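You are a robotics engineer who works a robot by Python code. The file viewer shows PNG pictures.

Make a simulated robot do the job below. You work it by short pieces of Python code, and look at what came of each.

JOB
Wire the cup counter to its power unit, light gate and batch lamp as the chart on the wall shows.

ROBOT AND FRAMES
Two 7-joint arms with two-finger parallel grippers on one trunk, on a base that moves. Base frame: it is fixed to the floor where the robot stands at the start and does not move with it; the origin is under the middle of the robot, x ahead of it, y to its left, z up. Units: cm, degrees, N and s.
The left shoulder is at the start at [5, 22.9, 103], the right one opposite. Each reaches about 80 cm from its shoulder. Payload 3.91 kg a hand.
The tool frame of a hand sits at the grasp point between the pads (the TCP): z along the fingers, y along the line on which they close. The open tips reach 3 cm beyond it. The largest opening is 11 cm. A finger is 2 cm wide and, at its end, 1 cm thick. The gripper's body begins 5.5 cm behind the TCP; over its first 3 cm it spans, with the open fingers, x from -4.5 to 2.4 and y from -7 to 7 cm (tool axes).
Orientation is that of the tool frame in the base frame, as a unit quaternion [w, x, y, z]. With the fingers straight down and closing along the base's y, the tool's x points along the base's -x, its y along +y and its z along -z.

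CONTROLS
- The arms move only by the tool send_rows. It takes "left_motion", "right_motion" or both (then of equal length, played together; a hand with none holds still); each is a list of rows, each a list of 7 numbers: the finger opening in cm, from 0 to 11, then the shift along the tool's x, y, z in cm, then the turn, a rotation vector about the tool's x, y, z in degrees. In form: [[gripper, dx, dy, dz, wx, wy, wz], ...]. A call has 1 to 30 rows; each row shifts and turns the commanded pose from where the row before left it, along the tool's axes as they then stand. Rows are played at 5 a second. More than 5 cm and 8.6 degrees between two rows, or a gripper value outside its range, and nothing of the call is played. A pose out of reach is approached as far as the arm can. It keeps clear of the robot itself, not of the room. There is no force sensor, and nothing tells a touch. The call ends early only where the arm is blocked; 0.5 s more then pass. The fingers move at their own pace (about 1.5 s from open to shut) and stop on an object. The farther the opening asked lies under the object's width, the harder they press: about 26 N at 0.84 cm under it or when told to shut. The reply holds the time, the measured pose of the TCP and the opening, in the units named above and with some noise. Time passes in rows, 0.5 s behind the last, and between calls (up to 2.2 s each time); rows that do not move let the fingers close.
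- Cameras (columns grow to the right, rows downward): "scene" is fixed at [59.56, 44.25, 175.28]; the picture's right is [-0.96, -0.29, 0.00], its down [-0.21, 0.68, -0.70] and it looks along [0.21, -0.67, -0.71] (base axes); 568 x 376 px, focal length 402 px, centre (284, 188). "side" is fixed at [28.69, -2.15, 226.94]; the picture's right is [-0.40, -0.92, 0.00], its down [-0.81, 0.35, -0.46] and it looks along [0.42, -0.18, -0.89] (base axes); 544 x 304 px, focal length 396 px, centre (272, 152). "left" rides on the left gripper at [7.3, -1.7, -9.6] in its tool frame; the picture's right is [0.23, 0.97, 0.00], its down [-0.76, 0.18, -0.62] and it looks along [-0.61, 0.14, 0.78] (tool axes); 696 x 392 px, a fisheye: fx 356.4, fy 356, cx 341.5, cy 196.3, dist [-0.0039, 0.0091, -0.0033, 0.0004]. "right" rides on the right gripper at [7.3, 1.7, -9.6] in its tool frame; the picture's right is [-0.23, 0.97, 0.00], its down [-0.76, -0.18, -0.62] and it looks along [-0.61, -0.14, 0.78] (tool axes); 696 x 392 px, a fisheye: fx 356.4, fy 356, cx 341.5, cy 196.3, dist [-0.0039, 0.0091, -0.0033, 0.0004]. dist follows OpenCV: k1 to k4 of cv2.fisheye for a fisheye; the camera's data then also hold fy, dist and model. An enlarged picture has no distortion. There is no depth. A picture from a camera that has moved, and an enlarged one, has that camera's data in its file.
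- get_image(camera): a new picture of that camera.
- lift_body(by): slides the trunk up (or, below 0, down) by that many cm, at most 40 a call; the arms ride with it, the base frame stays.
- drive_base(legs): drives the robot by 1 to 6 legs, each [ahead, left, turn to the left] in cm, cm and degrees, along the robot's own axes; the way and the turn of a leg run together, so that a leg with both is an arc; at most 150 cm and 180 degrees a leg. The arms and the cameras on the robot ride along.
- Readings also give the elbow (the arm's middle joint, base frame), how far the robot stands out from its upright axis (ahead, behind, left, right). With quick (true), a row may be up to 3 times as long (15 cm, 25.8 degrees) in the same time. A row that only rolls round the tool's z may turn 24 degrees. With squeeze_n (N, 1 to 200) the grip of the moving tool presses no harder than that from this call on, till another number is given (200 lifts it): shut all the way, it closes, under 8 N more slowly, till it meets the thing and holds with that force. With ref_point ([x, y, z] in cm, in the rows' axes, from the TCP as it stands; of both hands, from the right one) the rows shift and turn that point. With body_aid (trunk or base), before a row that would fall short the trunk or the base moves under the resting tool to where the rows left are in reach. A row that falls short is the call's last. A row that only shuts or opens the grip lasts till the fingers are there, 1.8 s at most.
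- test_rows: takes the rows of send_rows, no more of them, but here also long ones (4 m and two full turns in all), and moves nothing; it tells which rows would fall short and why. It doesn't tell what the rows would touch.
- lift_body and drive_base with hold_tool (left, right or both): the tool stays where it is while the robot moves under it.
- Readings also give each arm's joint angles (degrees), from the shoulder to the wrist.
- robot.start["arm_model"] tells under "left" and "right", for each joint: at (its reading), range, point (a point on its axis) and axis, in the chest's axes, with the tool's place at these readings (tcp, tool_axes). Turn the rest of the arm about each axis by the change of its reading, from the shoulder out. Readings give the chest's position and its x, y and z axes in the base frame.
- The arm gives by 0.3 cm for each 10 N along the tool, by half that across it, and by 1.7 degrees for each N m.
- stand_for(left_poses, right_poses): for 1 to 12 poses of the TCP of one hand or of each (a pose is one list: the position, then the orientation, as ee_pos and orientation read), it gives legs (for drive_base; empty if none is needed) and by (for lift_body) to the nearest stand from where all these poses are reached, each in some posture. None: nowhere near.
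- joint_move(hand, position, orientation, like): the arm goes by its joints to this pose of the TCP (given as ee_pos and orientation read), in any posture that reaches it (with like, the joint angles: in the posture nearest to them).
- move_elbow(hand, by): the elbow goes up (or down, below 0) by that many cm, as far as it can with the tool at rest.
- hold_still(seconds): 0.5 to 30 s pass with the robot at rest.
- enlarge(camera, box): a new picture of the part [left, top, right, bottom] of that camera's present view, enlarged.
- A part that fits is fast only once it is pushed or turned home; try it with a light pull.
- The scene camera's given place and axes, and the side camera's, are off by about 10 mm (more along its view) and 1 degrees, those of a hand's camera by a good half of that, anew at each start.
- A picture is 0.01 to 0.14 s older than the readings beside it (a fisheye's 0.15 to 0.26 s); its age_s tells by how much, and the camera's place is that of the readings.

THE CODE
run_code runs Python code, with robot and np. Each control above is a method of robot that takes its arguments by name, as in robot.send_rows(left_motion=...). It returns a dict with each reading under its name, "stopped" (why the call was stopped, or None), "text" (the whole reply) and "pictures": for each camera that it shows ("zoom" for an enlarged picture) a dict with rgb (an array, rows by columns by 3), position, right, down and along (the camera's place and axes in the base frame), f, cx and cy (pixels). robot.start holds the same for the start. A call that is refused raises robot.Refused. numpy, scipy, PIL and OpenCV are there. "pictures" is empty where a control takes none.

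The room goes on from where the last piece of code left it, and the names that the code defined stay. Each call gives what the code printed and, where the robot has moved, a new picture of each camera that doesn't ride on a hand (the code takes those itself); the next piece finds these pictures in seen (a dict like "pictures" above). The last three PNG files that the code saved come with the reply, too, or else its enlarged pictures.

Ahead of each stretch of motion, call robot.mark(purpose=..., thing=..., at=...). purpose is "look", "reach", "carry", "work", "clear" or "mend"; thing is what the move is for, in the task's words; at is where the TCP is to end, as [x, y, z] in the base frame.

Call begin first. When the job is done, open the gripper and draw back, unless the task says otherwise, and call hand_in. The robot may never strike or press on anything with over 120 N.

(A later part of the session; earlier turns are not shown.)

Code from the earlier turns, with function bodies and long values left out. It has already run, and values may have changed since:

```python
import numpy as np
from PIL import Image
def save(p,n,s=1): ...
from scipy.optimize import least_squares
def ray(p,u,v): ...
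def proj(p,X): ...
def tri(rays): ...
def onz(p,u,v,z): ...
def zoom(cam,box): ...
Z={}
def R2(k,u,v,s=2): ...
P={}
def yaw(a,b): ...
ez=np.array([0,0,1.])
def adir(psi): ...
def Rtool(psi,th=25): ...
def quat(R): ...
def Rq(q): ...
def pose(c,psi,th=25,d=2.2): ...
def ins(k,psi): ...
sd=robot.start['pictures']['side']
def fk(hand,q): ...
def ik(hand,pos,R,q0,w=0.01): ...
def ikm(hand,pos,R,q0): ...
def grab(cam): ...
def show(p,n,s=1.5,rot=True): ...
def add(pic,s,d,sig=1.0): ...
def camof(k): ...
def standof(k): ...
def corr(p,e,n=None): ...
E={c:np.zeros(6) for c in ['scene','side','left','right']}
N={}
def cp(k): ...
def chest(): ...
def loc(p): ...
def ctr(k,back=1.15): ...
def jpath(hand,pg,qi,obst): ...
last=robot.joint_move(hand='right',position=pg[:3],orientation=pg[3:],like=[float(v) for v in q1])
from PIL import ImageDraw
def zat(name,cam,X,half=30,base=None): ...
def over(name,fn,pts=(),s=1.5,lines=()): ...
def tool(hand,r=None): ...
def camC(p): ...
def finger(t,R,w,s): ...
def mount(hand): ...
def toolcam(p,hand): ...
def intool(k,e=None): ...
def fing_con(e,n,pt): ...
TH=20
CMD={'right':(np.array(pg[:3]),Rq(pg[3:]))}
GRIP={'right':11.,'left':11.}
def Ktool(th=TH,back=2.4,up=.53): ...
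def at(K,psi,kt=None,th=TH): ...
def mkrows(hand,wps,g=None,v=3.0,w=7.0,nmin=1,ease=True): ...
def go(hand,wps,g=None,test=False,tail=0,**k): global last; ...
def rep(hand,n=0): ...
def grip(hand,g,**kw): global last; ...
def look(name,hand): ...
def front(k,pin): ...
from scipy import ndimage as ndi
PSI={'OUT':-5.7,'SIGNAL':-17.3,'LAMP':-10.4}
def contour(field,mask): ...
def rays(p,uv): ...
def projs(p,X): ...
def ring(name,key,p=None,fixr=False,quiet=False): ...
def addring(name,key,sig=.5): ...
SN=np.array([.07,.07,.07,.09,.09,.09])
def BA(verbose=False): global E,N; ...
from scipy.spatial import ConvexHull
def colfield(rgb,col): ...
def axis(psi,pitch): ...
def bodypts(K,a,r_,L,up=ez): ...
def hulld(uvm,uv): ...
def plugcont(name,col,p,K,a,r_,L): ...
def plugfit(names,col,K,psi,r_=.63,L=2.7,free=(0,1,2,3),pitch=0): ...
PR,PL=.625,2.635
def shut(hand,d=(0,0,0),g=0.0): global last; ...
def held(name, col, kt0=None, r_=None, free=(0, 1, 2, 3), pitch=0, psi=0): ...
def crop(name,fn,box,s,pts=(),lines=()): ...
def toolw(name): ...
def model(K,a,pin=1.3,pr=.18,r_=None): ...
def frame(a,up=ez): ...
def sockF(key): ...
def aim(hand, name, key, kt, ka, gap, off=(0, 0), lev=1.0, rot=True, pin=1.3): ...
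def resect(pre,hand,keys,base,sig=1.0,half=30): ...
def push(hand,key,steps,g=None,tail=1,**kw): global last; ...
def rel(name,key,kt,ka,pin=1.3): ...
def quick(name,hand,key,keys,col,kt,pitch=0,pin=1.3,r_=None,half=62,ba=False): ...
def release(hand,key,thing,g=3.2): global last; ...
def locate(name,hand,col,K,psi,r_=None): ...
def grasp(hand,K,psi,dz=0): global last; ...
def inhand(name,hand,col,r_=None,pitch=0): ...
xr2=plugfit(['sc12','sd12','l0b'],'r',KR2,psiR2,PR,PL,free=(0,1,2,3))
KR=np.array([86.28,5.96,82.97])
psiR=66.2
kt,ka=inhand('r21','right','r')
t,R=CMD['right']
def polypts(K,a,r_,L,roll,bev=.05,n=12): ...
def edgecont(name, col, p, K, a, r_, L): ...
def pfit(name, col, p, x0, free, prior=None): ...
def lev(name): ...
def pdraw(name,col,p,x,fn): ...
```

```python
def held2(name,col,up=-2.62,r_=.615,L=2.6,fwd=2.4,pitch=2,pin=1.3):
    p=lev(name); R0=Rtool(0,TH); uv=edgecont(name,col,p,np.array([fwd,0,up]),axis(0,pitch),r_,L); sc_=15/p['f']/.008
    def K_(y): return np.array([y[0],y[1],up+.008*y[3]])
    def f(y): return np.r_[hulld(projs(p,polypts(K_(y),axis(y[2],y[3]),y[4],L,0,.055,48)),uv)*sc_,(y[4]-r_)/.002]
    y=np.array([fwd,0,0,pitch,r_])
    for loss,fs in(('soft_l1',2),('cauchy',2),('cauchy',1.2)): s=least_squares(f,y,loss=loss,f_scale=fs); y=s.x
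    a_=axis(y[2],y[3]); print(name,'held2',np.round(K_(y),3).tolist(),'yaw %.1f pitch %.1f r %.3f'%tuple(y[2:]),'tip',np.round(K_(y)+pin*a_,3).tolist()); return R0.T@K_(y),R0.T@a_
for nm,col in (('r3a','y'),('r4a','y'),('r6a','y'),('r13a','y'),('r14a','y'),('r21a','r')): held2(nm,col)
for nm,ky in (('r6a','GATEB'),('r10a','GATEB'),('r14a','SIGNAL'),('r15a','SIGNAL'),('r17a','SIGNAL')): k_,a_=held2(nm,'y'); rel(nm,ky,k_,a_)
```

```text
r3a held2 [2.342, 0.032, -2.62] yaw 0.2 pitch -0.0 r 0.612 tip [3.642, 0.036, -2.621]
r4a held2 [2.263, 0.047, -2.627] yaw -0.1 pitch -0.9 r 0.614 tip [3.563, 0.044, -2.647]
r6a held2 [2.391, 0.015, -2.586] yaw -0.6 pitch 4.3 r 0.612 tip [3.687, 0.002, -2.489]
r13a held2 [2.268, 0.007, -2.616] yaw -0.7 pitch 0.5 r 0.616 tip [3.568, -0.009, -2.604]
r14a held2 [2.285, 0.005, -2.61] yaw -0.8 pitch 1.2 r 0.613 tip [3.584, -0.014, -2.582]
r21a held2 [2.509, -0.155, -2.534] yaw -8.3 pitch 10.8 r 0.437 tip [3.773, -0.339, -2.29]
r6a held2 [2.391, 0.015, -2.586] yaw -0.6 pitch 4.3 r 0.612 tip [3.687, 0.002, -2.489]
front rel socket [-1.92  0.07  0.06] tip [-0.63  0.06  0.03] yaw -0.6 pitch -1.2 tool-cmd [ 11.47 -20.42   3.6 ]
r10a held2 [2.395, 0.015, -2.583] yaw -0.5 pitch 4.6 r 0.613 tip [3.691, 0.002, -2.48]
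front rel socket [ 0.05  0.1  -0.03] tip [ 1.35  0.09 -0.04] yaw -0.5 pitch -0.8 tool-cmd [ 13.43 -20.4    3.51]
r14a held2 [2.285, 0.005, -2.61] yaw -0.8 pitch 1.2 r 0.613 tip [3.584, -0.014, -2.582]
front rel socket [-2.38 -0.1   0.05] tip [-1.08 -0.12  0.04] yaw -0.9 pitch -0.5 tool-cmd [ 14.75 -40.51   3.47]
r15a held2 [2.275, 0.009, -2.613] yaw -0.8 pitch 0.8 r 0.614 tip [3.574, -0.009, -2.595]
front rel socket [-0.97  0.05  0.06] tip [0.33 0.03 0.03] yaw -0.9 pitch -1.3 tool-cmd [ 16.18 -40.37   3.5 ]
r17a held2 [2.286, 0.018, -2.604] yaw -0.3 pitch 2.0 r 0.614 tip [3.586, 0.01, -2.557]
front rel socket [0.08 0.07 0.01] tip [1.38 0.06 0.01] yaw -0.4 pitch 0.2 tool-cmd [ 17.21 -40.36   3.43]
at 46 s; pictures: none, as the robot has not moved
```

```python
def held2(name,col,up=-2.62,r_=.613,L=2.6,fwd=2.4,pitch=2,pin=1.3):
    p=lev(name); R0=Rtool(0,TH); uv=edgecont(name,col,p,np.array([fwd,0,up]),axis(0,pitch),r_,L); sc_=15/p['f']/.008
    def K_(y): return np.array([y[0],y[1],up+.008*y[3]])
    def d(y,uv): return hulld(projs(p,polypts(K_(y),axis(y[2],y[3]),r_,L,0,.055,48)),uv)*sc_
    def f(y): return np.r_[d(y,uv),[y[2]/.7,(y[1]-.015)/.02]*5]
    y=np.array([fwd,0,0,pitch])
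    # leave out the edge that the near finger cuts
    c=projs(p,[[fwd-1.9,.6,up],[fwd,.0,up+.62]]); n_=np.array([1,0.]); cut=(uv[:,1]>c[0,1])&(uv[:,0]>c[1,0]+.1*p['f']/15)&(uv[:,1]<c[1,1]-.06*p['f']/15); uv=uv[~cut]
    for loss,fs in(('soft_l1',2),('cauchy',2),('cauchy',1.2)): s=least_squares(f,y,loss=loss,f_scale=fs); y=s.x
    a_=axis(y[2],y[3]); print(name,'held2',np.round(K_(y),3).tolist(),'yaw %.1f pitch %.1f'%tuple(y[2:]),'tip',np.round(K_(y)+pin*a_,3).tolist(),'med %.3f'%(np.median(np.abs(s.fun))*.008)); return R0.T@K_(y),R0.T@a_
held2('r14a','y'); held2('r6a','y'); kt,ka=held2('r21a','r')
key='BATCH'; a=adir(PSI[key]); S=P[key]; l_=adir(PSI[key]+90)
wps=[at(KR+np.array([0,-1.5,3.5]),psiR-3,kt),at([88,-12,91],32,kt),at(S-5.6*a+2.2*ez+4*l_,-2,kt,19),at(S-2.5*a,PSI[key],kt,17.5)]
go('right',wps,test=True,v=3.3)
robot.mark(purpose='carry',thing='red lead, first plug to counter BATCH',at=[float(v) for v in wps[-1][0]])
go('right',wps,tail=3,v=3.3)
def standoff(name,hand,key,keys,col,**k):
    b=look(name,hand); over(name,'a.png',[key]+keys); zat(name+'a',hand,P[key]-2.2*adir(PSI[key]),62,b); resect(name,hand,keys,b); addring(name+'a',key,1.2); BA()
    kt,ka=held2(name+'a',col,**k); rel(name+'a',key,kt,ka,k.get('pin',1.3)); ring(name+'a',key,fixr=True)
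    t,R=toolw(name+'a'); over(name+'a','b.png',[key],lines=model(t+R@kt,R@ka,k.get('pin',1.3),.18 if col!='b' else .27,k.get('r_',.613))); return kt,ka
kt,ka=standoff('r22','right',key,['FAULT','GATEA','LAMP'],'r')
```

```text
r14a held2 [2.287, 0.008, -2.61] yaw -0.8 pitch 1.3 tip [3.586, -0.009, -2.58] med 0.003
r6a held2 [2.391, 0.016, -2.586] yaw -0.5 pitch 4.2 tip [3.687, 0.004, -2.491] med 0.003
r21a held2 [2.325, 0.005, -2.615] yaw -0.6 pitch 0.6 tip [3.625, -0.009, -2.603] med 0.004
15 every row is in reach
18 rows t 49.3 stopped None cmd [ 91.03 -29.28  89.06] err [ 0.06 -0.07 -0.03] rot [ 0.22 -0.18 -0.11] grip 1.09 
  q [98.6, 19.6, -113.6, 84.2, 83.6, -62.3, 65.6] el [65.48, -48.88, 116.95] chest [37.57, -11.32, 113.16]
cam-tool err [ 0.05 -0.09 -0.13] [ 0.12 -0.1  -0.28]
r22 BATCH 548.1 302.6
r22 FAULT 716.9 272.7
r22 GATEA 976.2 224.9
r22 LAMP 58.8 379.5
r22FAULT FAULT left -0.051 up -0.069 r 0.858 inl 1.00
r22GATEA GATEA left -0.036 up -0.094 r 0.859 inl 1.00
r22LAMP LAMP left 0.037 up -0.014 r 0.873 inl 1.00
r22a BATCH left -0.080 up -0.058 r 0.840 inl 0.50
rms 0.30 bad []
left [-0.19 -0.12 -0.28 -0.25 -0.72  0.03] [0.13 0.2  0.13 0.19 0.12 0.11]
right [-0.09  0.05  0.21  0.28 -0.5  -0.  ] [0.04 0.08 0.09 0.11 0.08 0.06]
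r22a held2 [2.332, 0.017, -2.621] yaw -0.5 pitch -0.1 tip [3.632, 0.006, -2.622] med 0.003
front rel socket [-2.44 -0.   -0.07] tip [-1.14 -0.01 -0.13] yaw -0.4 pitch -2.4 tool-cmd [ 0.06 -0.03 -0.09]
r22a BATCH left -0.003 up -0.001 r 0.833 inl 0.49
r22a BATCH 572.2 742.6
at 49 s; pictures: scene, side, a.png, b.png
```

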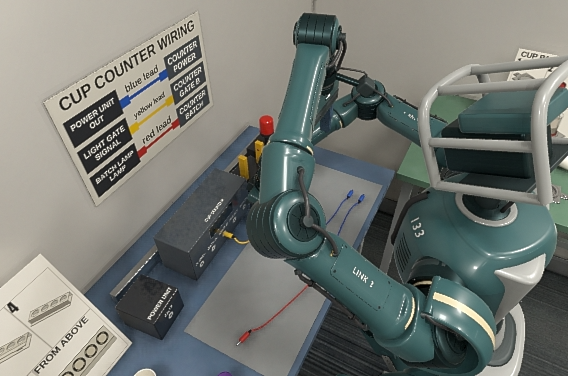

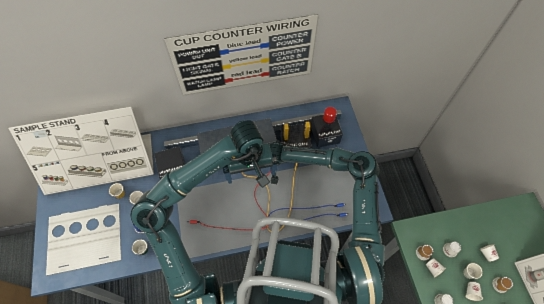

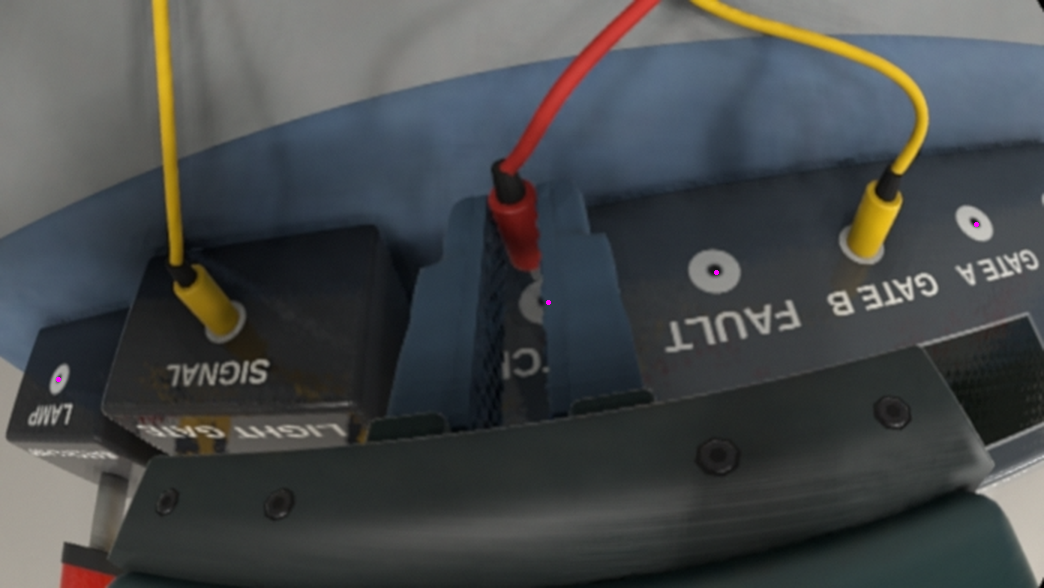

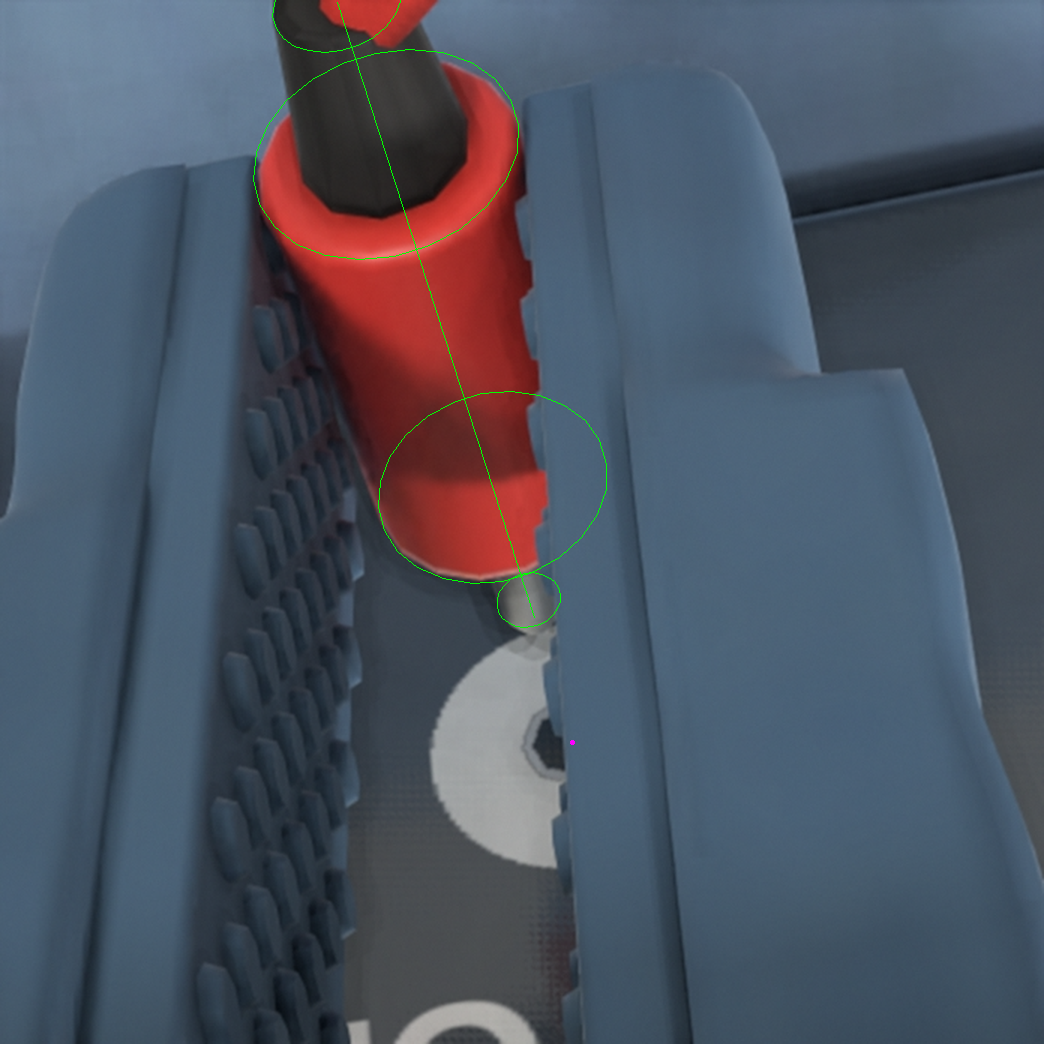

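```python
def enter(hand,name,key,kt,ka,thing,off=(.04,.02),pin=1.3,depth=.75,lev=1.0):
    global last
    a=adir(PSI[key]); w=aim(hand,name,key,kt,ka,.4,off,lev=lev,pin=pin)
    robot.mark(purpose='work',thing=thing,at=[float(v) for v in w[0]+(.4+pin)*a])
    rows,end=mkrows(hand,[w],v=.4,w=1.6,nmin=2,ease=False); n=int(np.ceil((depth+.4)/.3)); d=end[1].T@a*(depth+.4)/n; g=GRIP[hand]
    rows+=[[g]+[float(v) for v in d]+[0,0,0]]*n+[[g,0,0,0,0,0,0]]
    last=robot.send_rows(**{hand+'_motion':rows}); CMD[hand]=(end[0]+a*(depth+.4),end[1]); rep(hand,len(rows))
def check(name,hand,key,keys,col,fn='a.png',**k):
    b=look(name,hand); zat(name+'a',hand,P[key]-1.2*adir(PSI[key]),62,b); uvs=[]
    for q in keys:
        zat(name+q,hand,P[q],32,b); X,uv,rr=ring(name+q,q,quiet=True); uvs.append((name+q,q,uv))
    def f(n): return np.concatenate([(proj(corr(Z[nm],E[hand],n),P[q])-uv)/.7 for nm,q,uv in uvs]+[n/SN])
    N[standof(name)]=least_squares(f,np.zeros(6),loss='soft_l1').x
    k2,a2=held2(name+'a',col,**k); rel(name+'a',key,k2,a2,k.get('pin',1.3)); over(name+'a',fn,[],1)
enter('right','r22a',key,kt,ka,'red plug into counter BATCH')
check('r23','right',key,['FAULT','GATEA','LAMP'],'r')
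```

```text
tip rel socket [-1.14 -0.01 -0.13] yaw -0.4 pitch -2.4 tool-cmd [ 0.05 -0.04 -0.09]
7 rows t 50.9 stopped None cmd [ 92.79 -29.53  89.05] err [-0.13 -0.05 -0.03] rot [0.26 0.17 0.04] grip 1.09 
  q [97.8, 18.6, -113.3, 81.0, 82.3, -61.2, 64.4] el [65.74, -48.37, 116.35] chest [37.57, -11.32, 113.16]
cam-tool err [-0.05 -0.1  -0.05] [0.25 0.33 0.03]
r23a held2 [2.331, 0.023, -2.62] yaw -0.5 pitch 0.0 tip [3.631, 0.012, -2.62] med 0.003
front rel socket [-0.95  0.01  0.06] tip [0.35 0.01 0.05] yaw -0.2 pitch -0.4 tool-cmd [-0.32 -0.06 -0.03]
at 51 s; pictures: scene, side, a.png
```

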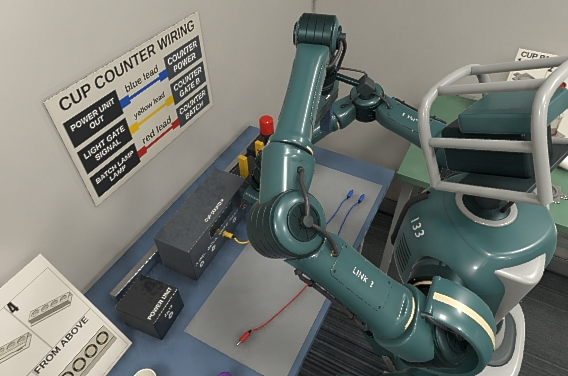

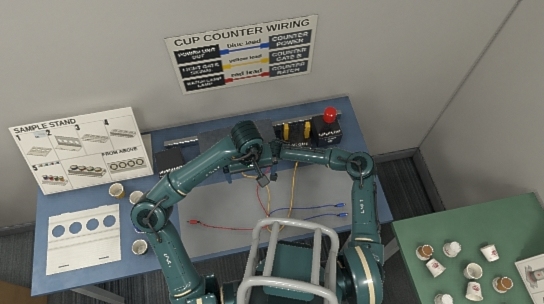

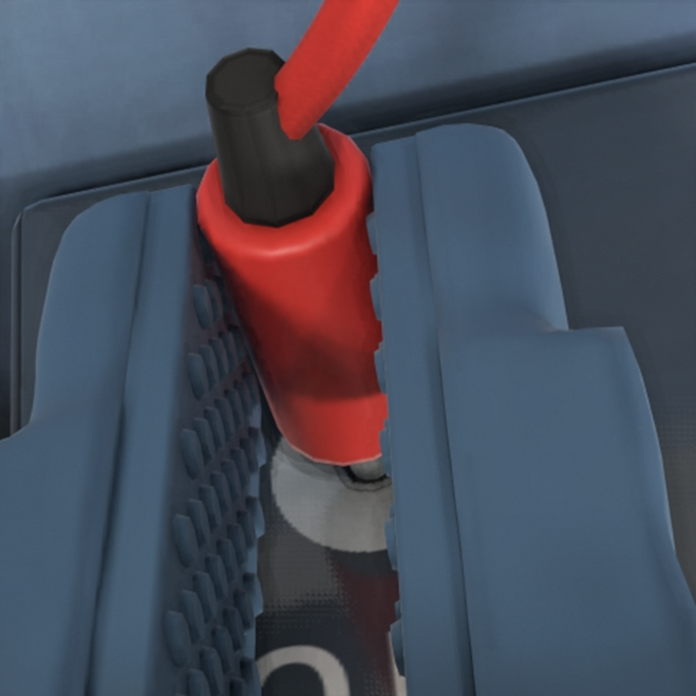

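```python
push('right',key,[(.3,0,0),(.3,0,0),(.3,0,0),(.3,0,0),(.2,0,0)])
check('r24','right',key,['FAULT','GATEA','LAMP'],'r')
```

```text
6 rows t 52.1 stopped None cmd [ 94.17 -29.75  89.05] err [-0.77  0.06 -0.  ] rot [0.47 0.97 0.22] grip 1.09 
  q [96.9, 17.4, -112.7, 77.7, 83.7, -61.9, 61.8] el [66.37, -47.59, 116.18] chest [37.4, -11.34, 113.12]
cam-tool err [-0.84  0.08  0.  ] [0.4  0.99 0.08]
r24a held2 [2.329, 0.02, -2.62] yaw -0.5 pitch 0.0 tip [3.629, 0.008, -2.619] med 0.003
front rel socket [-0.02  0.01  0.05] tip [1.28 0.   0.03] yaw -0.3 pitch -1.0 tool-cmd [-0.76 -0.05 -0.01]
at 52 s; pictures: scene, side, a.png
```

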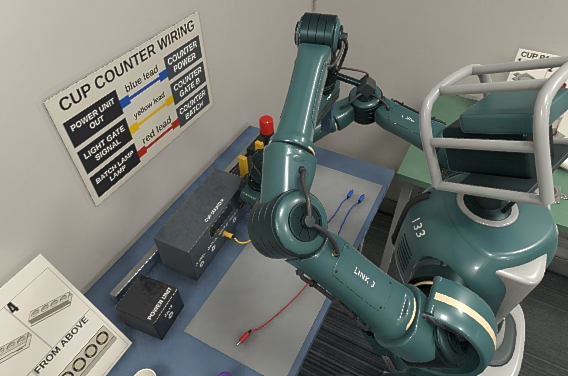

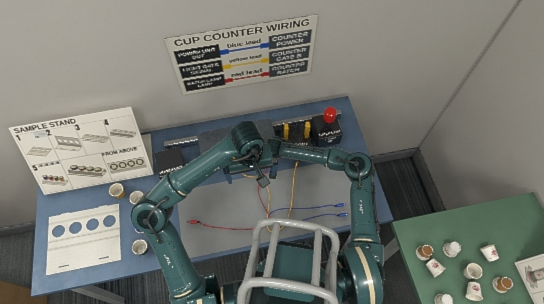

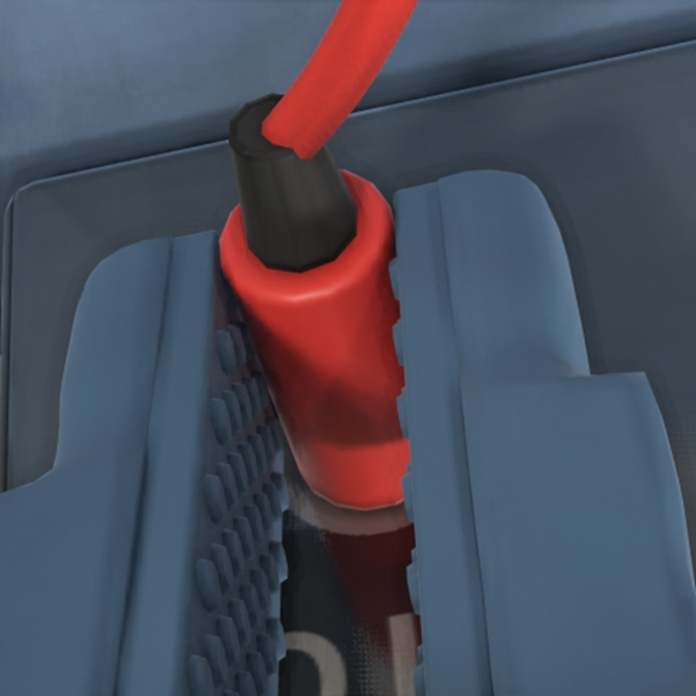

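```python
push('right',key,[(.2,0,0)])
check('r25','right',key,['FAULT','GATEA','LAMP'],'r')
robot.mark(purpose='work',thing='red plug in BATCH, light pull to check',at=[float(v) for v in CMD['right'][0]-1.1*a])
push('right',key,[(-.55,0,0),(-.4,0,0),(-.15,0,0)])
check('r26','right',key,['FAULT','GATEA','LAMP'],'r','b.png')
zat('sc16','scene',P['r2_back'],32); zat('sd16','side',P['r2_back'],26)
xr2=plugfit(['sc16','sd16'],'r',xr2[:3],xr2[3],PR,PL,free=(0,1,2,3)); over('sc16','c.png',['r2_tip'],1.5)
```

```text
2 rows t 52.7 stopped None cmd [ 94.37 -29.78  89.05] err [-0.81  0.02 -0.19] rot [ 0.43  0.99 -0.01] grip 1.09 
  q [96.7, 17.1, -112.5, 76.8, 83.9, -62.0, 61.1] el [66.35, -47.62, 115.99] chest [37.38, -11.35, 113.12]
cam-tool err [-0.65  0.03 -0.03] [0.55 1.04 0.02]
r25a held2 [2.346, 0.014, -2.61] yaw -0.5 pitch 1.3 tip [3.645, 0.003, -2.58] med 0.003
front rel socket [0.06 0.01 0.01] tip [1.36 0.01 0.01] yaw -0.3 pitch 0.2 tool-cmd [-0.89 -0.03 -0.06]
4 rows t 53.5 stopped None cmd [ 93.28 -29.61  89.05] err [ 0.33 -0.12 -0.17] rot [0.27 0.06 0.15] grip 1.09 
  q [97.1, 18.1, -112.7, 79.1, 82.0, -61.2, 63.3] el [65.94, -48.26, 115.9] chest [37.71, -11.28, 113.1]
cam-tool err [ 0.32 -0.2  -0.08] [ 0.24 -0.06  0.09]
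r26a held2 [2.332, 0.01, -2.607] yaw -0.6 pitch 1.6 tip [3.632, -0.003, -2.572] med 0.004
front rel socket [ 0.13  0.03 -0.01] tip [1.43 0.03 0.02] yaw -0.3 pitch 1.5 tool-cmd [ 0.24 -0.02 -0.13]
['sc16', 'sd16'] [82.723, 7.592, 83.145, 65.668, 0.0, 0.625, 2.635] med 0.004
sc16 r2_tip 324.0 392.6
at 54 s; pictures: scene, side, a.png, b.png, c.png
```

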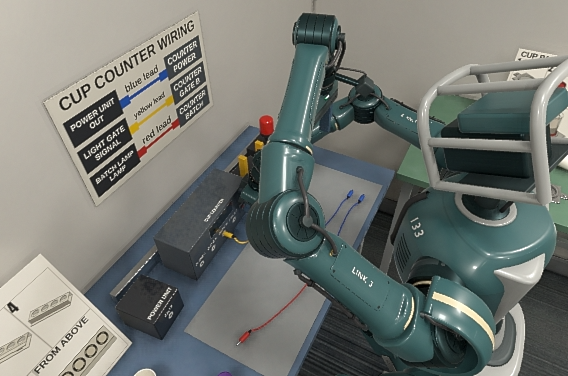

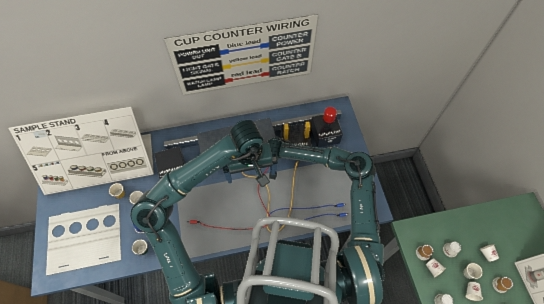

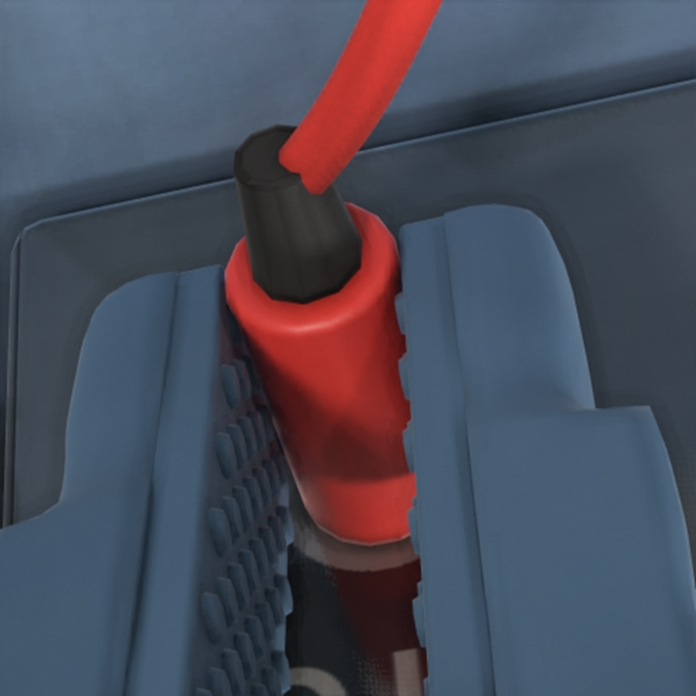

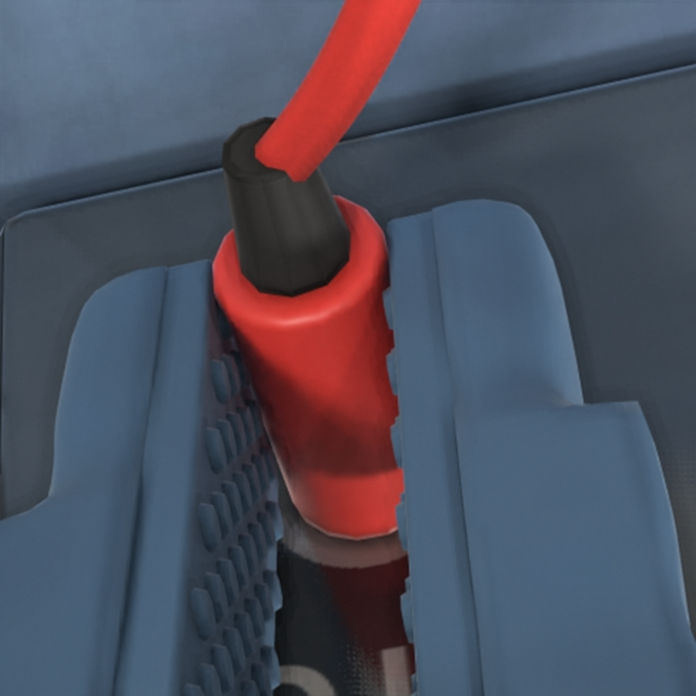

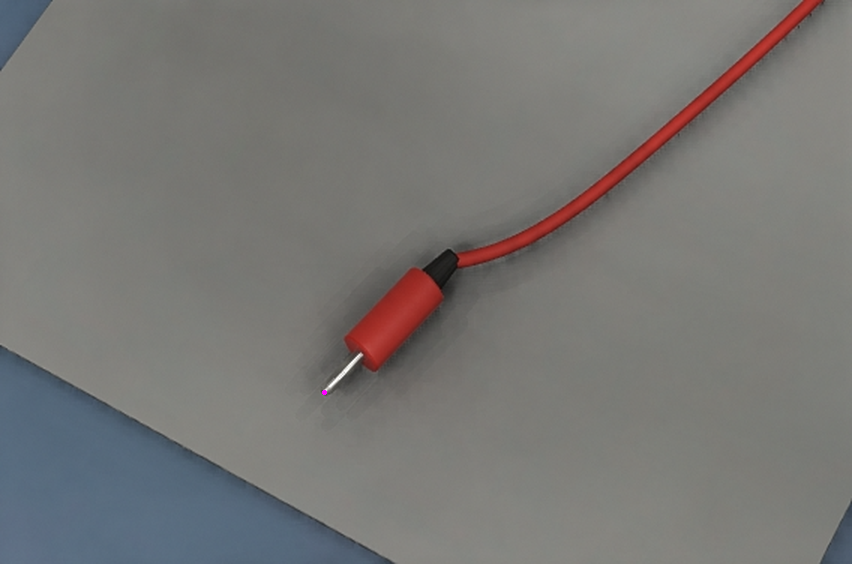

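```python
KR=np.array([82.72,7.5,82.97]); psiR=66.1
print('purple cup',tri([ray(cp('l0'),812/1.5,131/1.5),ray(corr(sd,E['side']),163,233)]))
release('right',key,'red plug in BATCH')
b=look('r27','right'); zat('r27a','right',S-1.5*a,62,b); over('r27a','a.png',[key],1)
wps=[at([90,-25,92],2),at([85,-8,91],38),at(KR+3.0*ez-0.6*adir(psiR),psiR)]
go('right',wps,test=True,v=3.6)
robot.mark(purpose='reach',thing='red lead, second plug',at=[float(v) for v in at(KR,psiR)[0]])
go('right',wps,tail=2,v=3.6)
x,x1=locate('r28','right','r',KR,psiR); over('r28','b.png',['r2_tip'])
zat('sc17','scene',KR+2*ez,32); t,R=CMD['right']; over('sc17','c.png',['r2_tip'],1.5,lines=[finger(t,R,3.55,1),finger(t,R,3.55,-1)])
```

```text
purple cup (array([81.83, 17.63, 85.89]), [0.2696347994688345, 0.2696347994688729])
4 rows t 55.2 stopped None cmd [ 92.27 -29.45  91.87] err [ 0.02 -0.01 -0.07] rot [ 0.13 -0.27  0.17] grip 3.21 
  q [100.5, 19.8, -111.9, 83.5, 83.4, -63.6, 64.8] el [65.27, -48.76, 118.12] chest [37.72, -11.26, 113.29]
cam-tool err [ 0.01 -0.16  0.07] [ 0.19 -0.2   0.29]
r27a BATCH 375.4 474.7
13 every row is in reach
15 rows t 58.6 stopped None cmd [81.47  4.68 88.6 ] err [ 0.14 -0.15  0.08] rot [0.07 0.26 0.03] grip 3.21 
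  q [90.6, -18.0, -103.2, 67.5, 92.5, -58.3, 8.9] el [68.77, -29.24, 112.44] chest [37.57, -11.26, 112.89]
cam-tool err [ 0.03 -0.15  0.07] [0.08 0.22 0.07]
['r28a'] [82.926, 7.57, 82.792, 65.796, 0.0, 0.625, 2.635] med 0.003
['r28a'] [82.833, 7.403, 82.97, 65.749, 0.0, 0.625, 2.635] med 0.008
r28 r2_tip 536.9 221.5
sc17 r2_tip 394.5 357.3
at 59 s; pictures: scene, side, a.png, b.png, c.png
```

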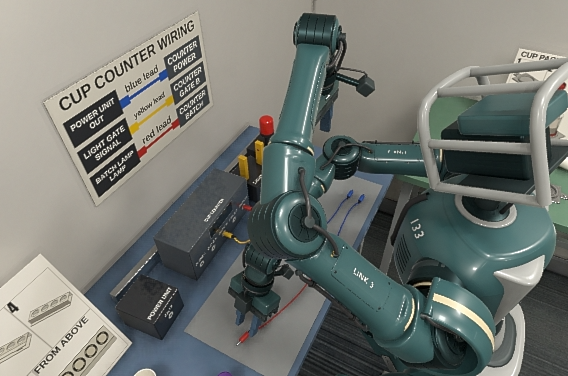

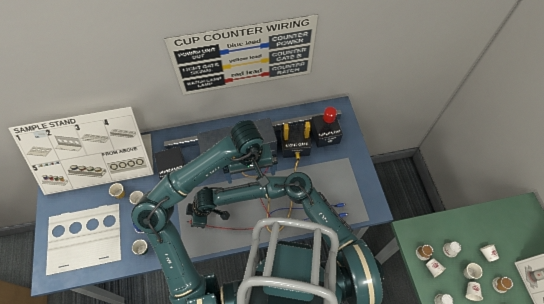

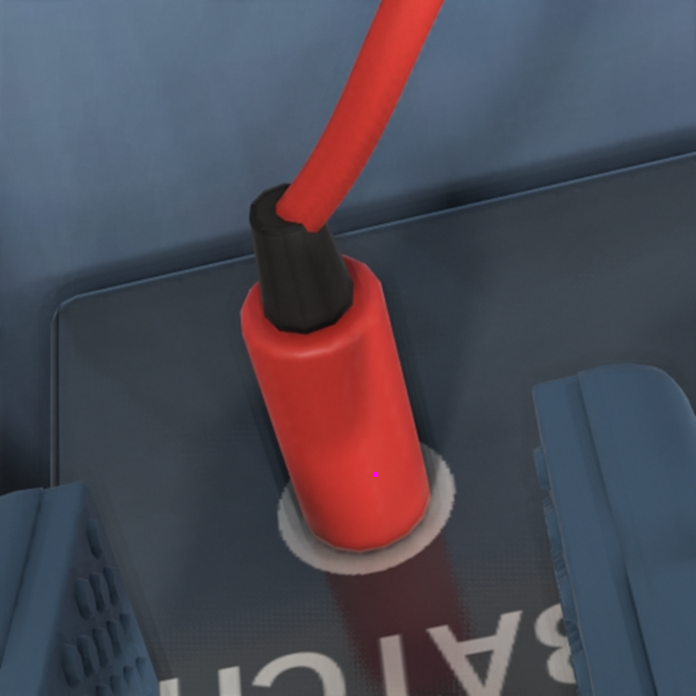

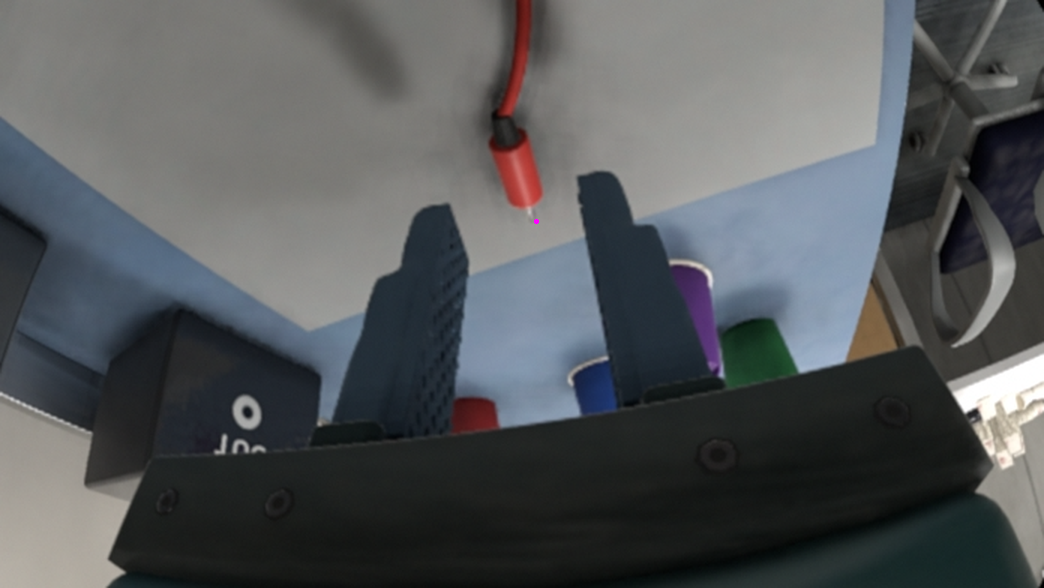

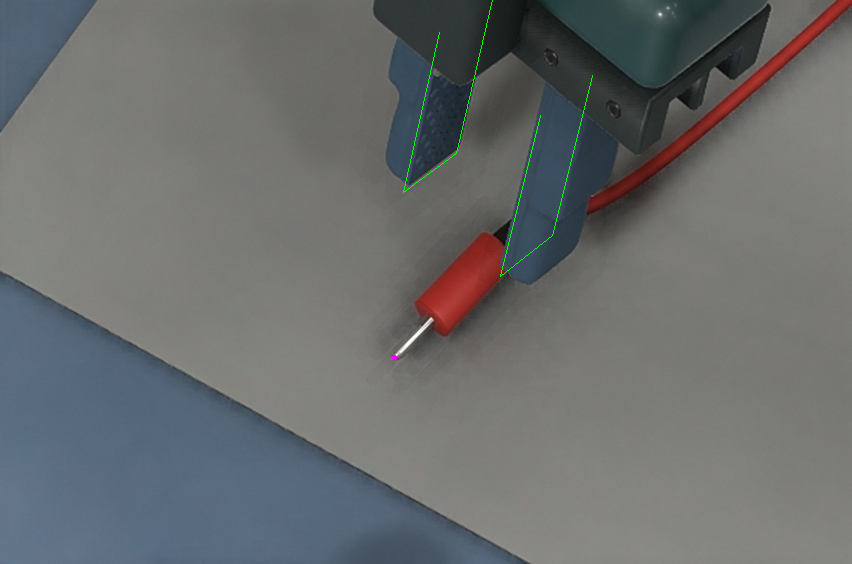

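```python
KR=np.array([82.74,7.53,82.95]); psiR=66.0
grasp('right',KR,psiR)
def inhand2(name,hand,col,**k):
    b=look(name,hand); t,R=toolcam(b,hand); zat(name+'a',hand,t+R@(Ktool()+np.array([.8,0,-.3])),60,b); return held2(name+'a',col,**k)
kt,ka=inhand2('r29','right','r'); over('r29a','c.png',[],1)
assert 1.0<last['right_grip_width']<1.25
key='LAMP'; a=adir(PSI[key]); S=P[key]; l_=adir(PSI[key]+90)
wps=[at(KR+np.array([-.5,-2,4]),psiR-3,kt),at([81,-16,93],40,kt),at([82,-40,91.5],8,kt),at(S-5.6*a+1.2*ez+3*l_,-7,kt,19.5),at(S-2.5*a,PSI[key],kt,19)]
go('right',wps,test=True,v=3.3)
robot.mark(purpose='carry',thing='red lead, second plug to batch lamp LAMP',at=[float(v) for v in wps[-1][0]])
go('right',wps,tail=3,v=3.3)
b=look('r30','right'); over('r30','a.png',['LAMP','FAULT','GATEA','BATCH','SIGNAL'])
```

```text
7 rows t 61.1 stopped None cmd [81.73  5.26 85.58] err [ 0.07 -0.18  0.11] rot [ 0.1   0.16 -0.08] grip 1.1 
  q [86.5, -20.1, -105.2, 63.6, 90.4, -56.4, 7.9] el [68.37, -27.81, 110.42] chest [37.57, -11.27, 112.89]
cam-tool err [-0.08  0.06  0.06] [ 0.13  0.15 -0.08]
r29a held2 [2.454, 0.013, -2.617] yaw -0.3 pitch 0.4 tip [3.754, 0.006, -2.608] med 0.003
22 every row is in reach
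25 rows t 66.2 stopped None cmd [ 86.52 -54.11  88.99] err [-0.03  0.14 -0.02] rot [-0.05 -0.08 -0.27] grip 1.1 
  q [101.2, 53.1, -116.9, 88.9, 85.3, -56.8, 37.4] el [53.07, -61.59, 115.92] chest [37.57, -11.26, 112.85]
cam-tool err [0.05 0.12 0.04] [ 0.06  0.14 -0.3 ]
r30 LAMP 542.1 300.8
r30 SIGNAL 941.2 191.7
at 66 s; pictures: scene, side, c.png, a.png
```

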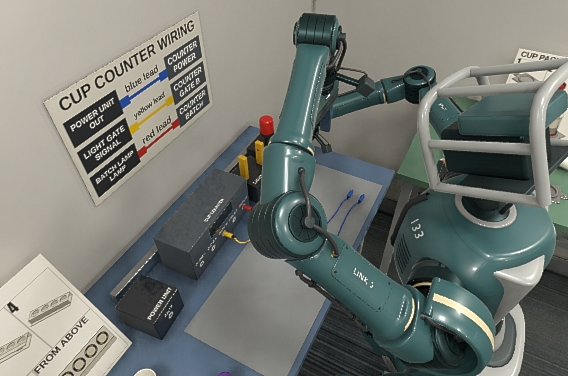

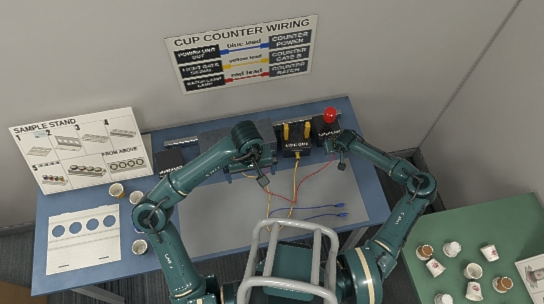

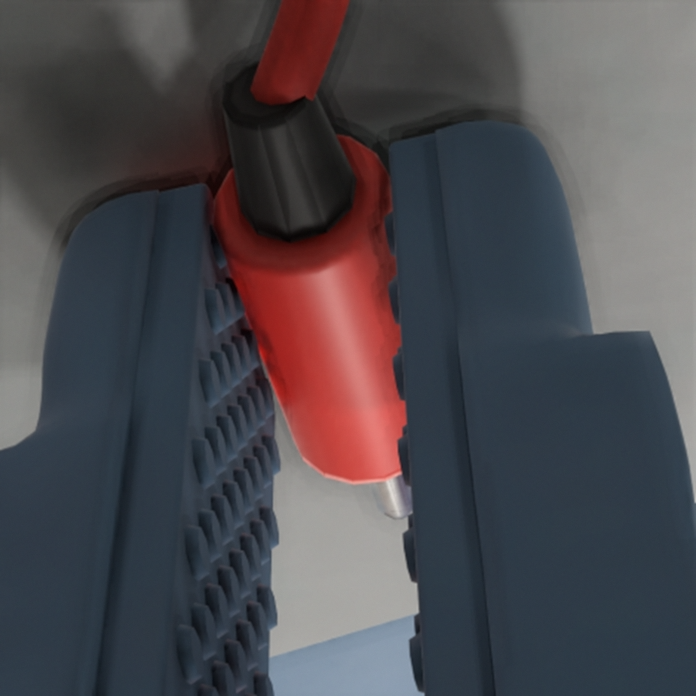

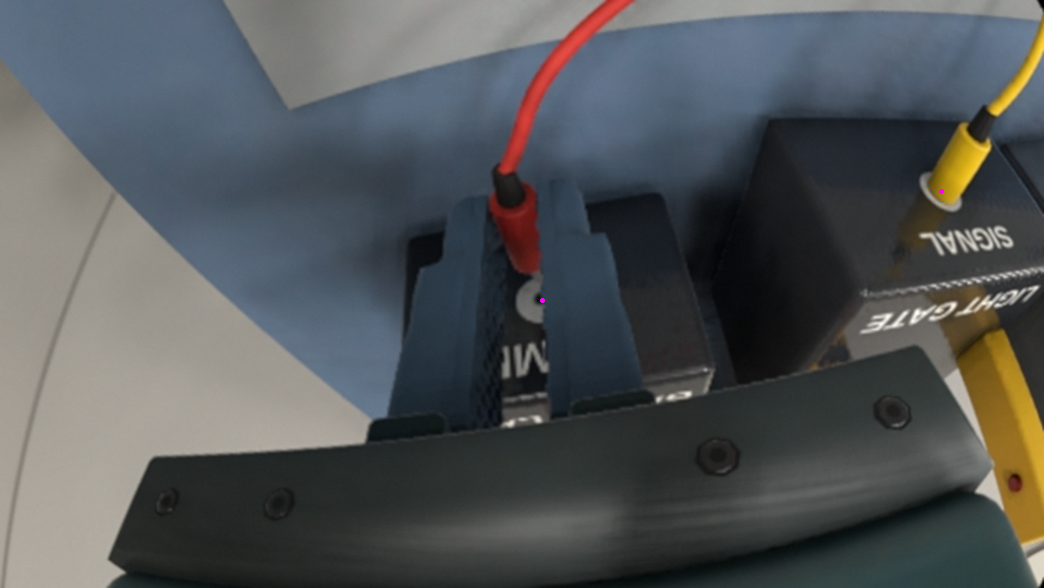

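```python
zat('r30m','right',P['mat_br'],30,b); over('r30m','c.png',['mat_br'],1)
kt,ka=standoff('r30','right',key,['SIGNAL'],'r'); print(N[standof('r30')])
```

```text
r30m mat_br 371.4 365.3
cam-tool err [0.05 0.12 0.04] [ 0.06  0.14 -0.3 ]
r30 LAMP 542.1 300.8
r30 SIGNAL 941.2 191.7
r30SIGNAL SIGNAL left -0.002 up -0.006 r 0.868 inl 0.60
r30a LAMP left 0.014 up -0.043 r 0.869 inl 0.52
rms 0.30 bad []
left [-0.19 -0.11 -0.28 -0.24 -0.71  0.04] [0.13 0.2  0.13 0.19 0.12 0.11]
right [-0.09  0.05  0.21  0.28 -0.49 -0.01] [0.04 0.08 0.09 0.11 0.07 0.06]
r30a held2 [2.462, 0.027, -2.619] yaw -0.1 pitch 0.1 tip [3.762, 0.025, -2.617] med 0.003
front rel socket [-2.47  0.13  0.07] tip [-1.17  0.13  0.04] yaw 0.2 pitch -1.0 tool-cmd [0.02 0.12 0.07]
r30a LAMP left -0.024 up -0.004 r 0.863 inl 0.52
r30a LAMP 587.2 733.5
[-0.01  0.02 -0.02 -0.02  0.   -0.06]
at 66 s; pictures: c.png, a.png, b.png
```

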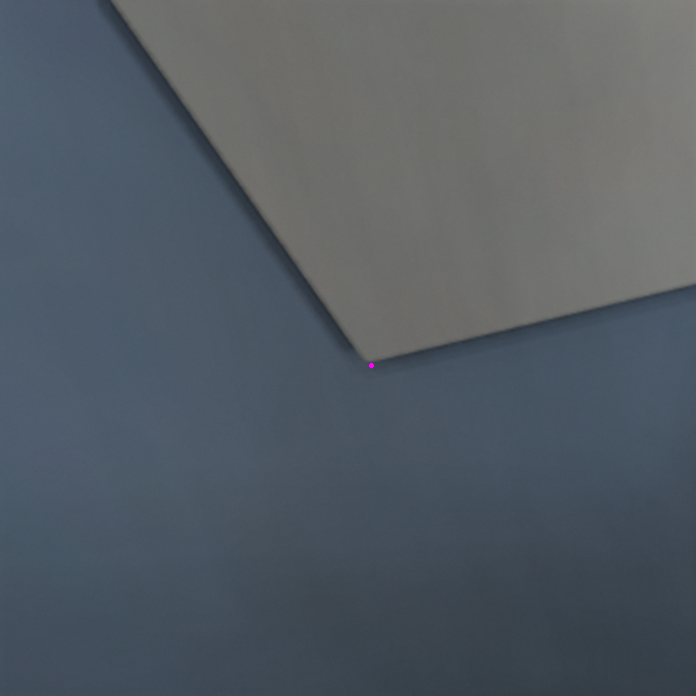

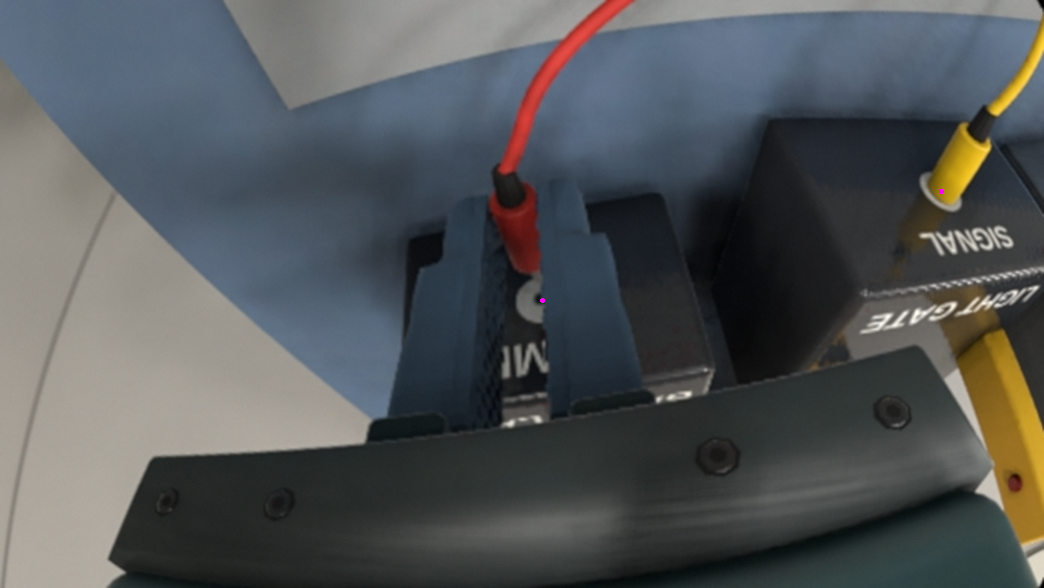

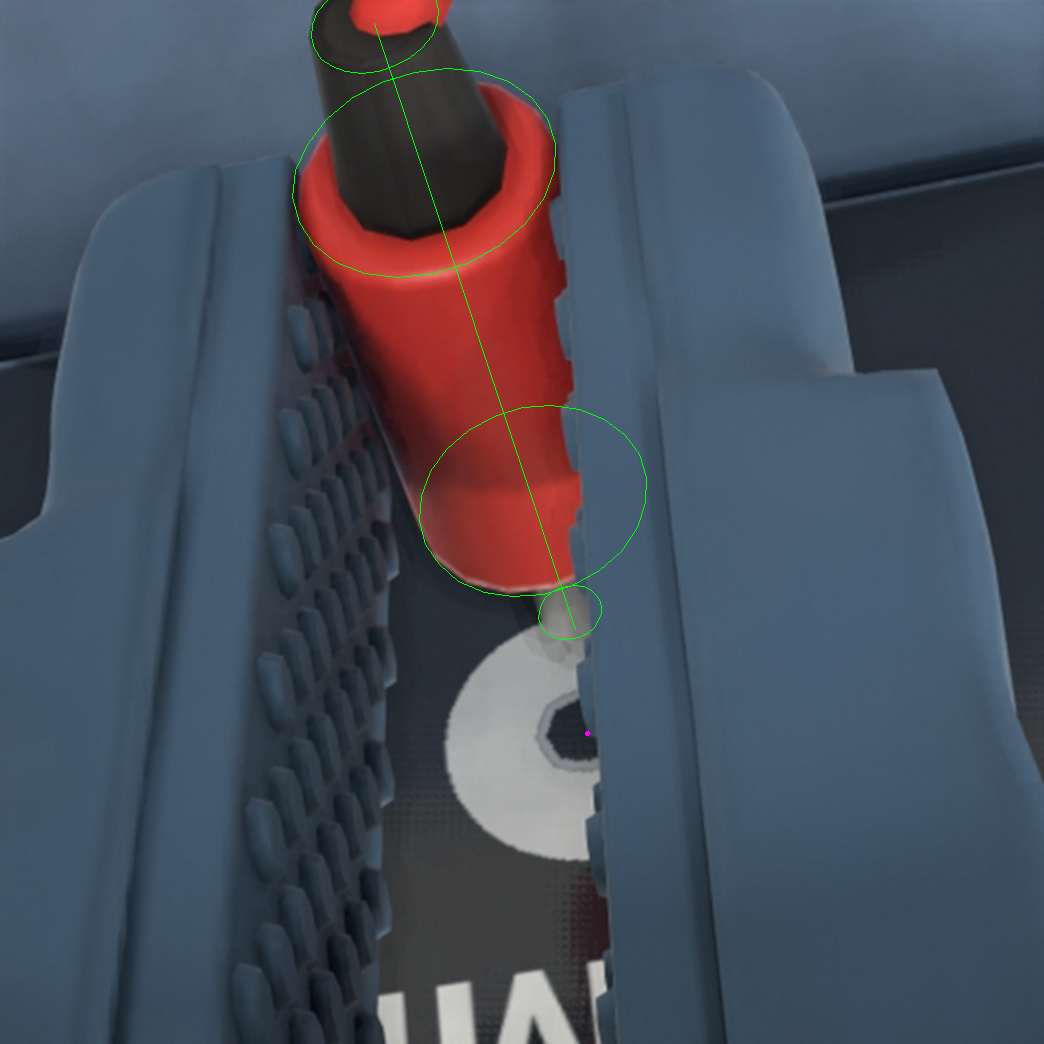

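```python
enter('right','r30a',key,kt,ka,'red plug into batch lamp LAMP',off=(.01,.03))
check('r31','right',key,['SIGNAL'],'r')
```

```text
tip rel socket [-1.17  0.13  0.04] yaw 0.2 pitch -1.0 tool-cmd [0.05 0.11 0.07]
7 rows t 67.9 stopped None cmd [ 88.35 -54.56  88.91] err [-0.13  0.26  0.05] rot [-0.01  0.13 -0.12] grip 1.1 
  q [99.8, 50.9, -115.7, 84.5, 86.3, -56.0, 35.6] el [54.11, -61.48, 115.3] chest [37.55, -11.25, 112.85]
cam-tool err [-0.18  0.12  0.03] [-0.04  0.15 -0.09]
r31a held2 [2.463, 0.029, -2.617] yaw -0.0 pitch 0.4 tip [3.763, 0.029, -2.608] med 0.004
front rel socket [-0.82  0.03 -0.01] tip [ 0.48  0.02 -0.  ] yaw -0.1 pitch 0.3 tool-cmd [-0.24  0.13  0.03]
at 68 s; pictures: scene, side, a.png
```

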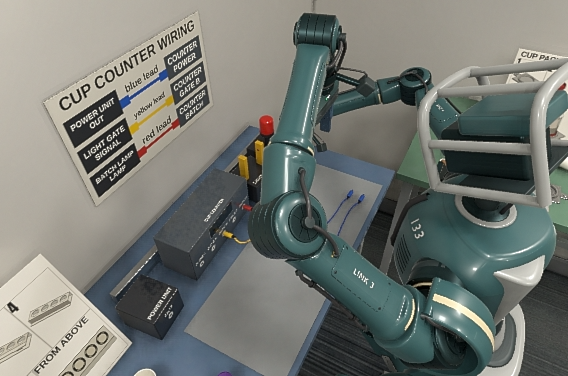

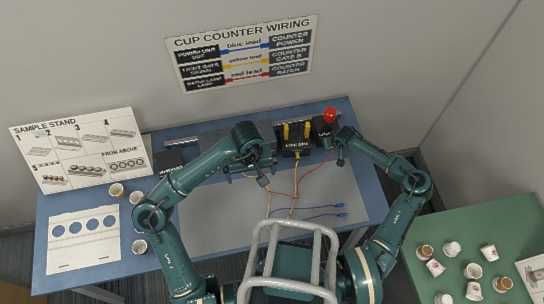

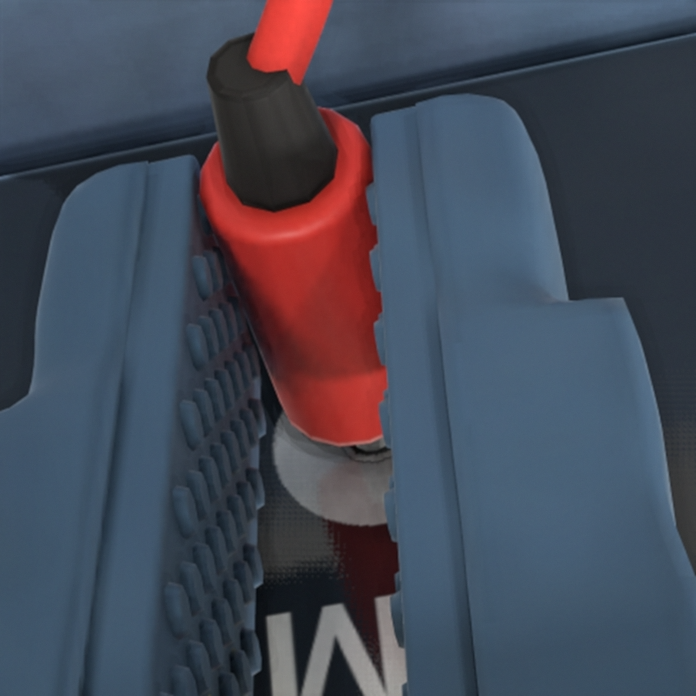

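```python
push('right',key,[(.3,0,0),(.35,0,0),(.35,0,0),(.3,0,0),(.2,0,0)])
check('r32','right',key,['SIGNAL'],'r'); over('r32','b.png',[k for k in P if k[:2]=='bl'])
```

```text
6 rows t 69.2 stopped None cmd [ 89.82 -54.83  88.91] err [-0.96  0.25  0.02] rot [-0.14  1.07  0.01] grip 1.1 
  q [98.7, 48.9, -114.9, 80.7, 88.3, -57.0, 33.3] el [55.05, -60.58, 115.07] chest [37.51, -11.23, 112.67]
cam-tool err [-0.78  0.19 -0.08] [-0.01  1.18 -0.08]
r32a held2 [2.467, 0.032, -2.616] yaw 0.0 pitch 0.6 tip [3.767, 0.034, -2.603] med 0.003
front rel socket [ 0.05  0.06 -0.07] tip [ 1.35  0.06 -0.08] yaw -0.1 pitch -0.6 tool-cmd [-0.83  0.16  0.01]
r32 bl_tl 728.7 333.7
r32 bl_tr 373.2 390.0
r32 bl_br 386.6 196.9
at 69 s; pictures: scene, side, a.png, b.png
```

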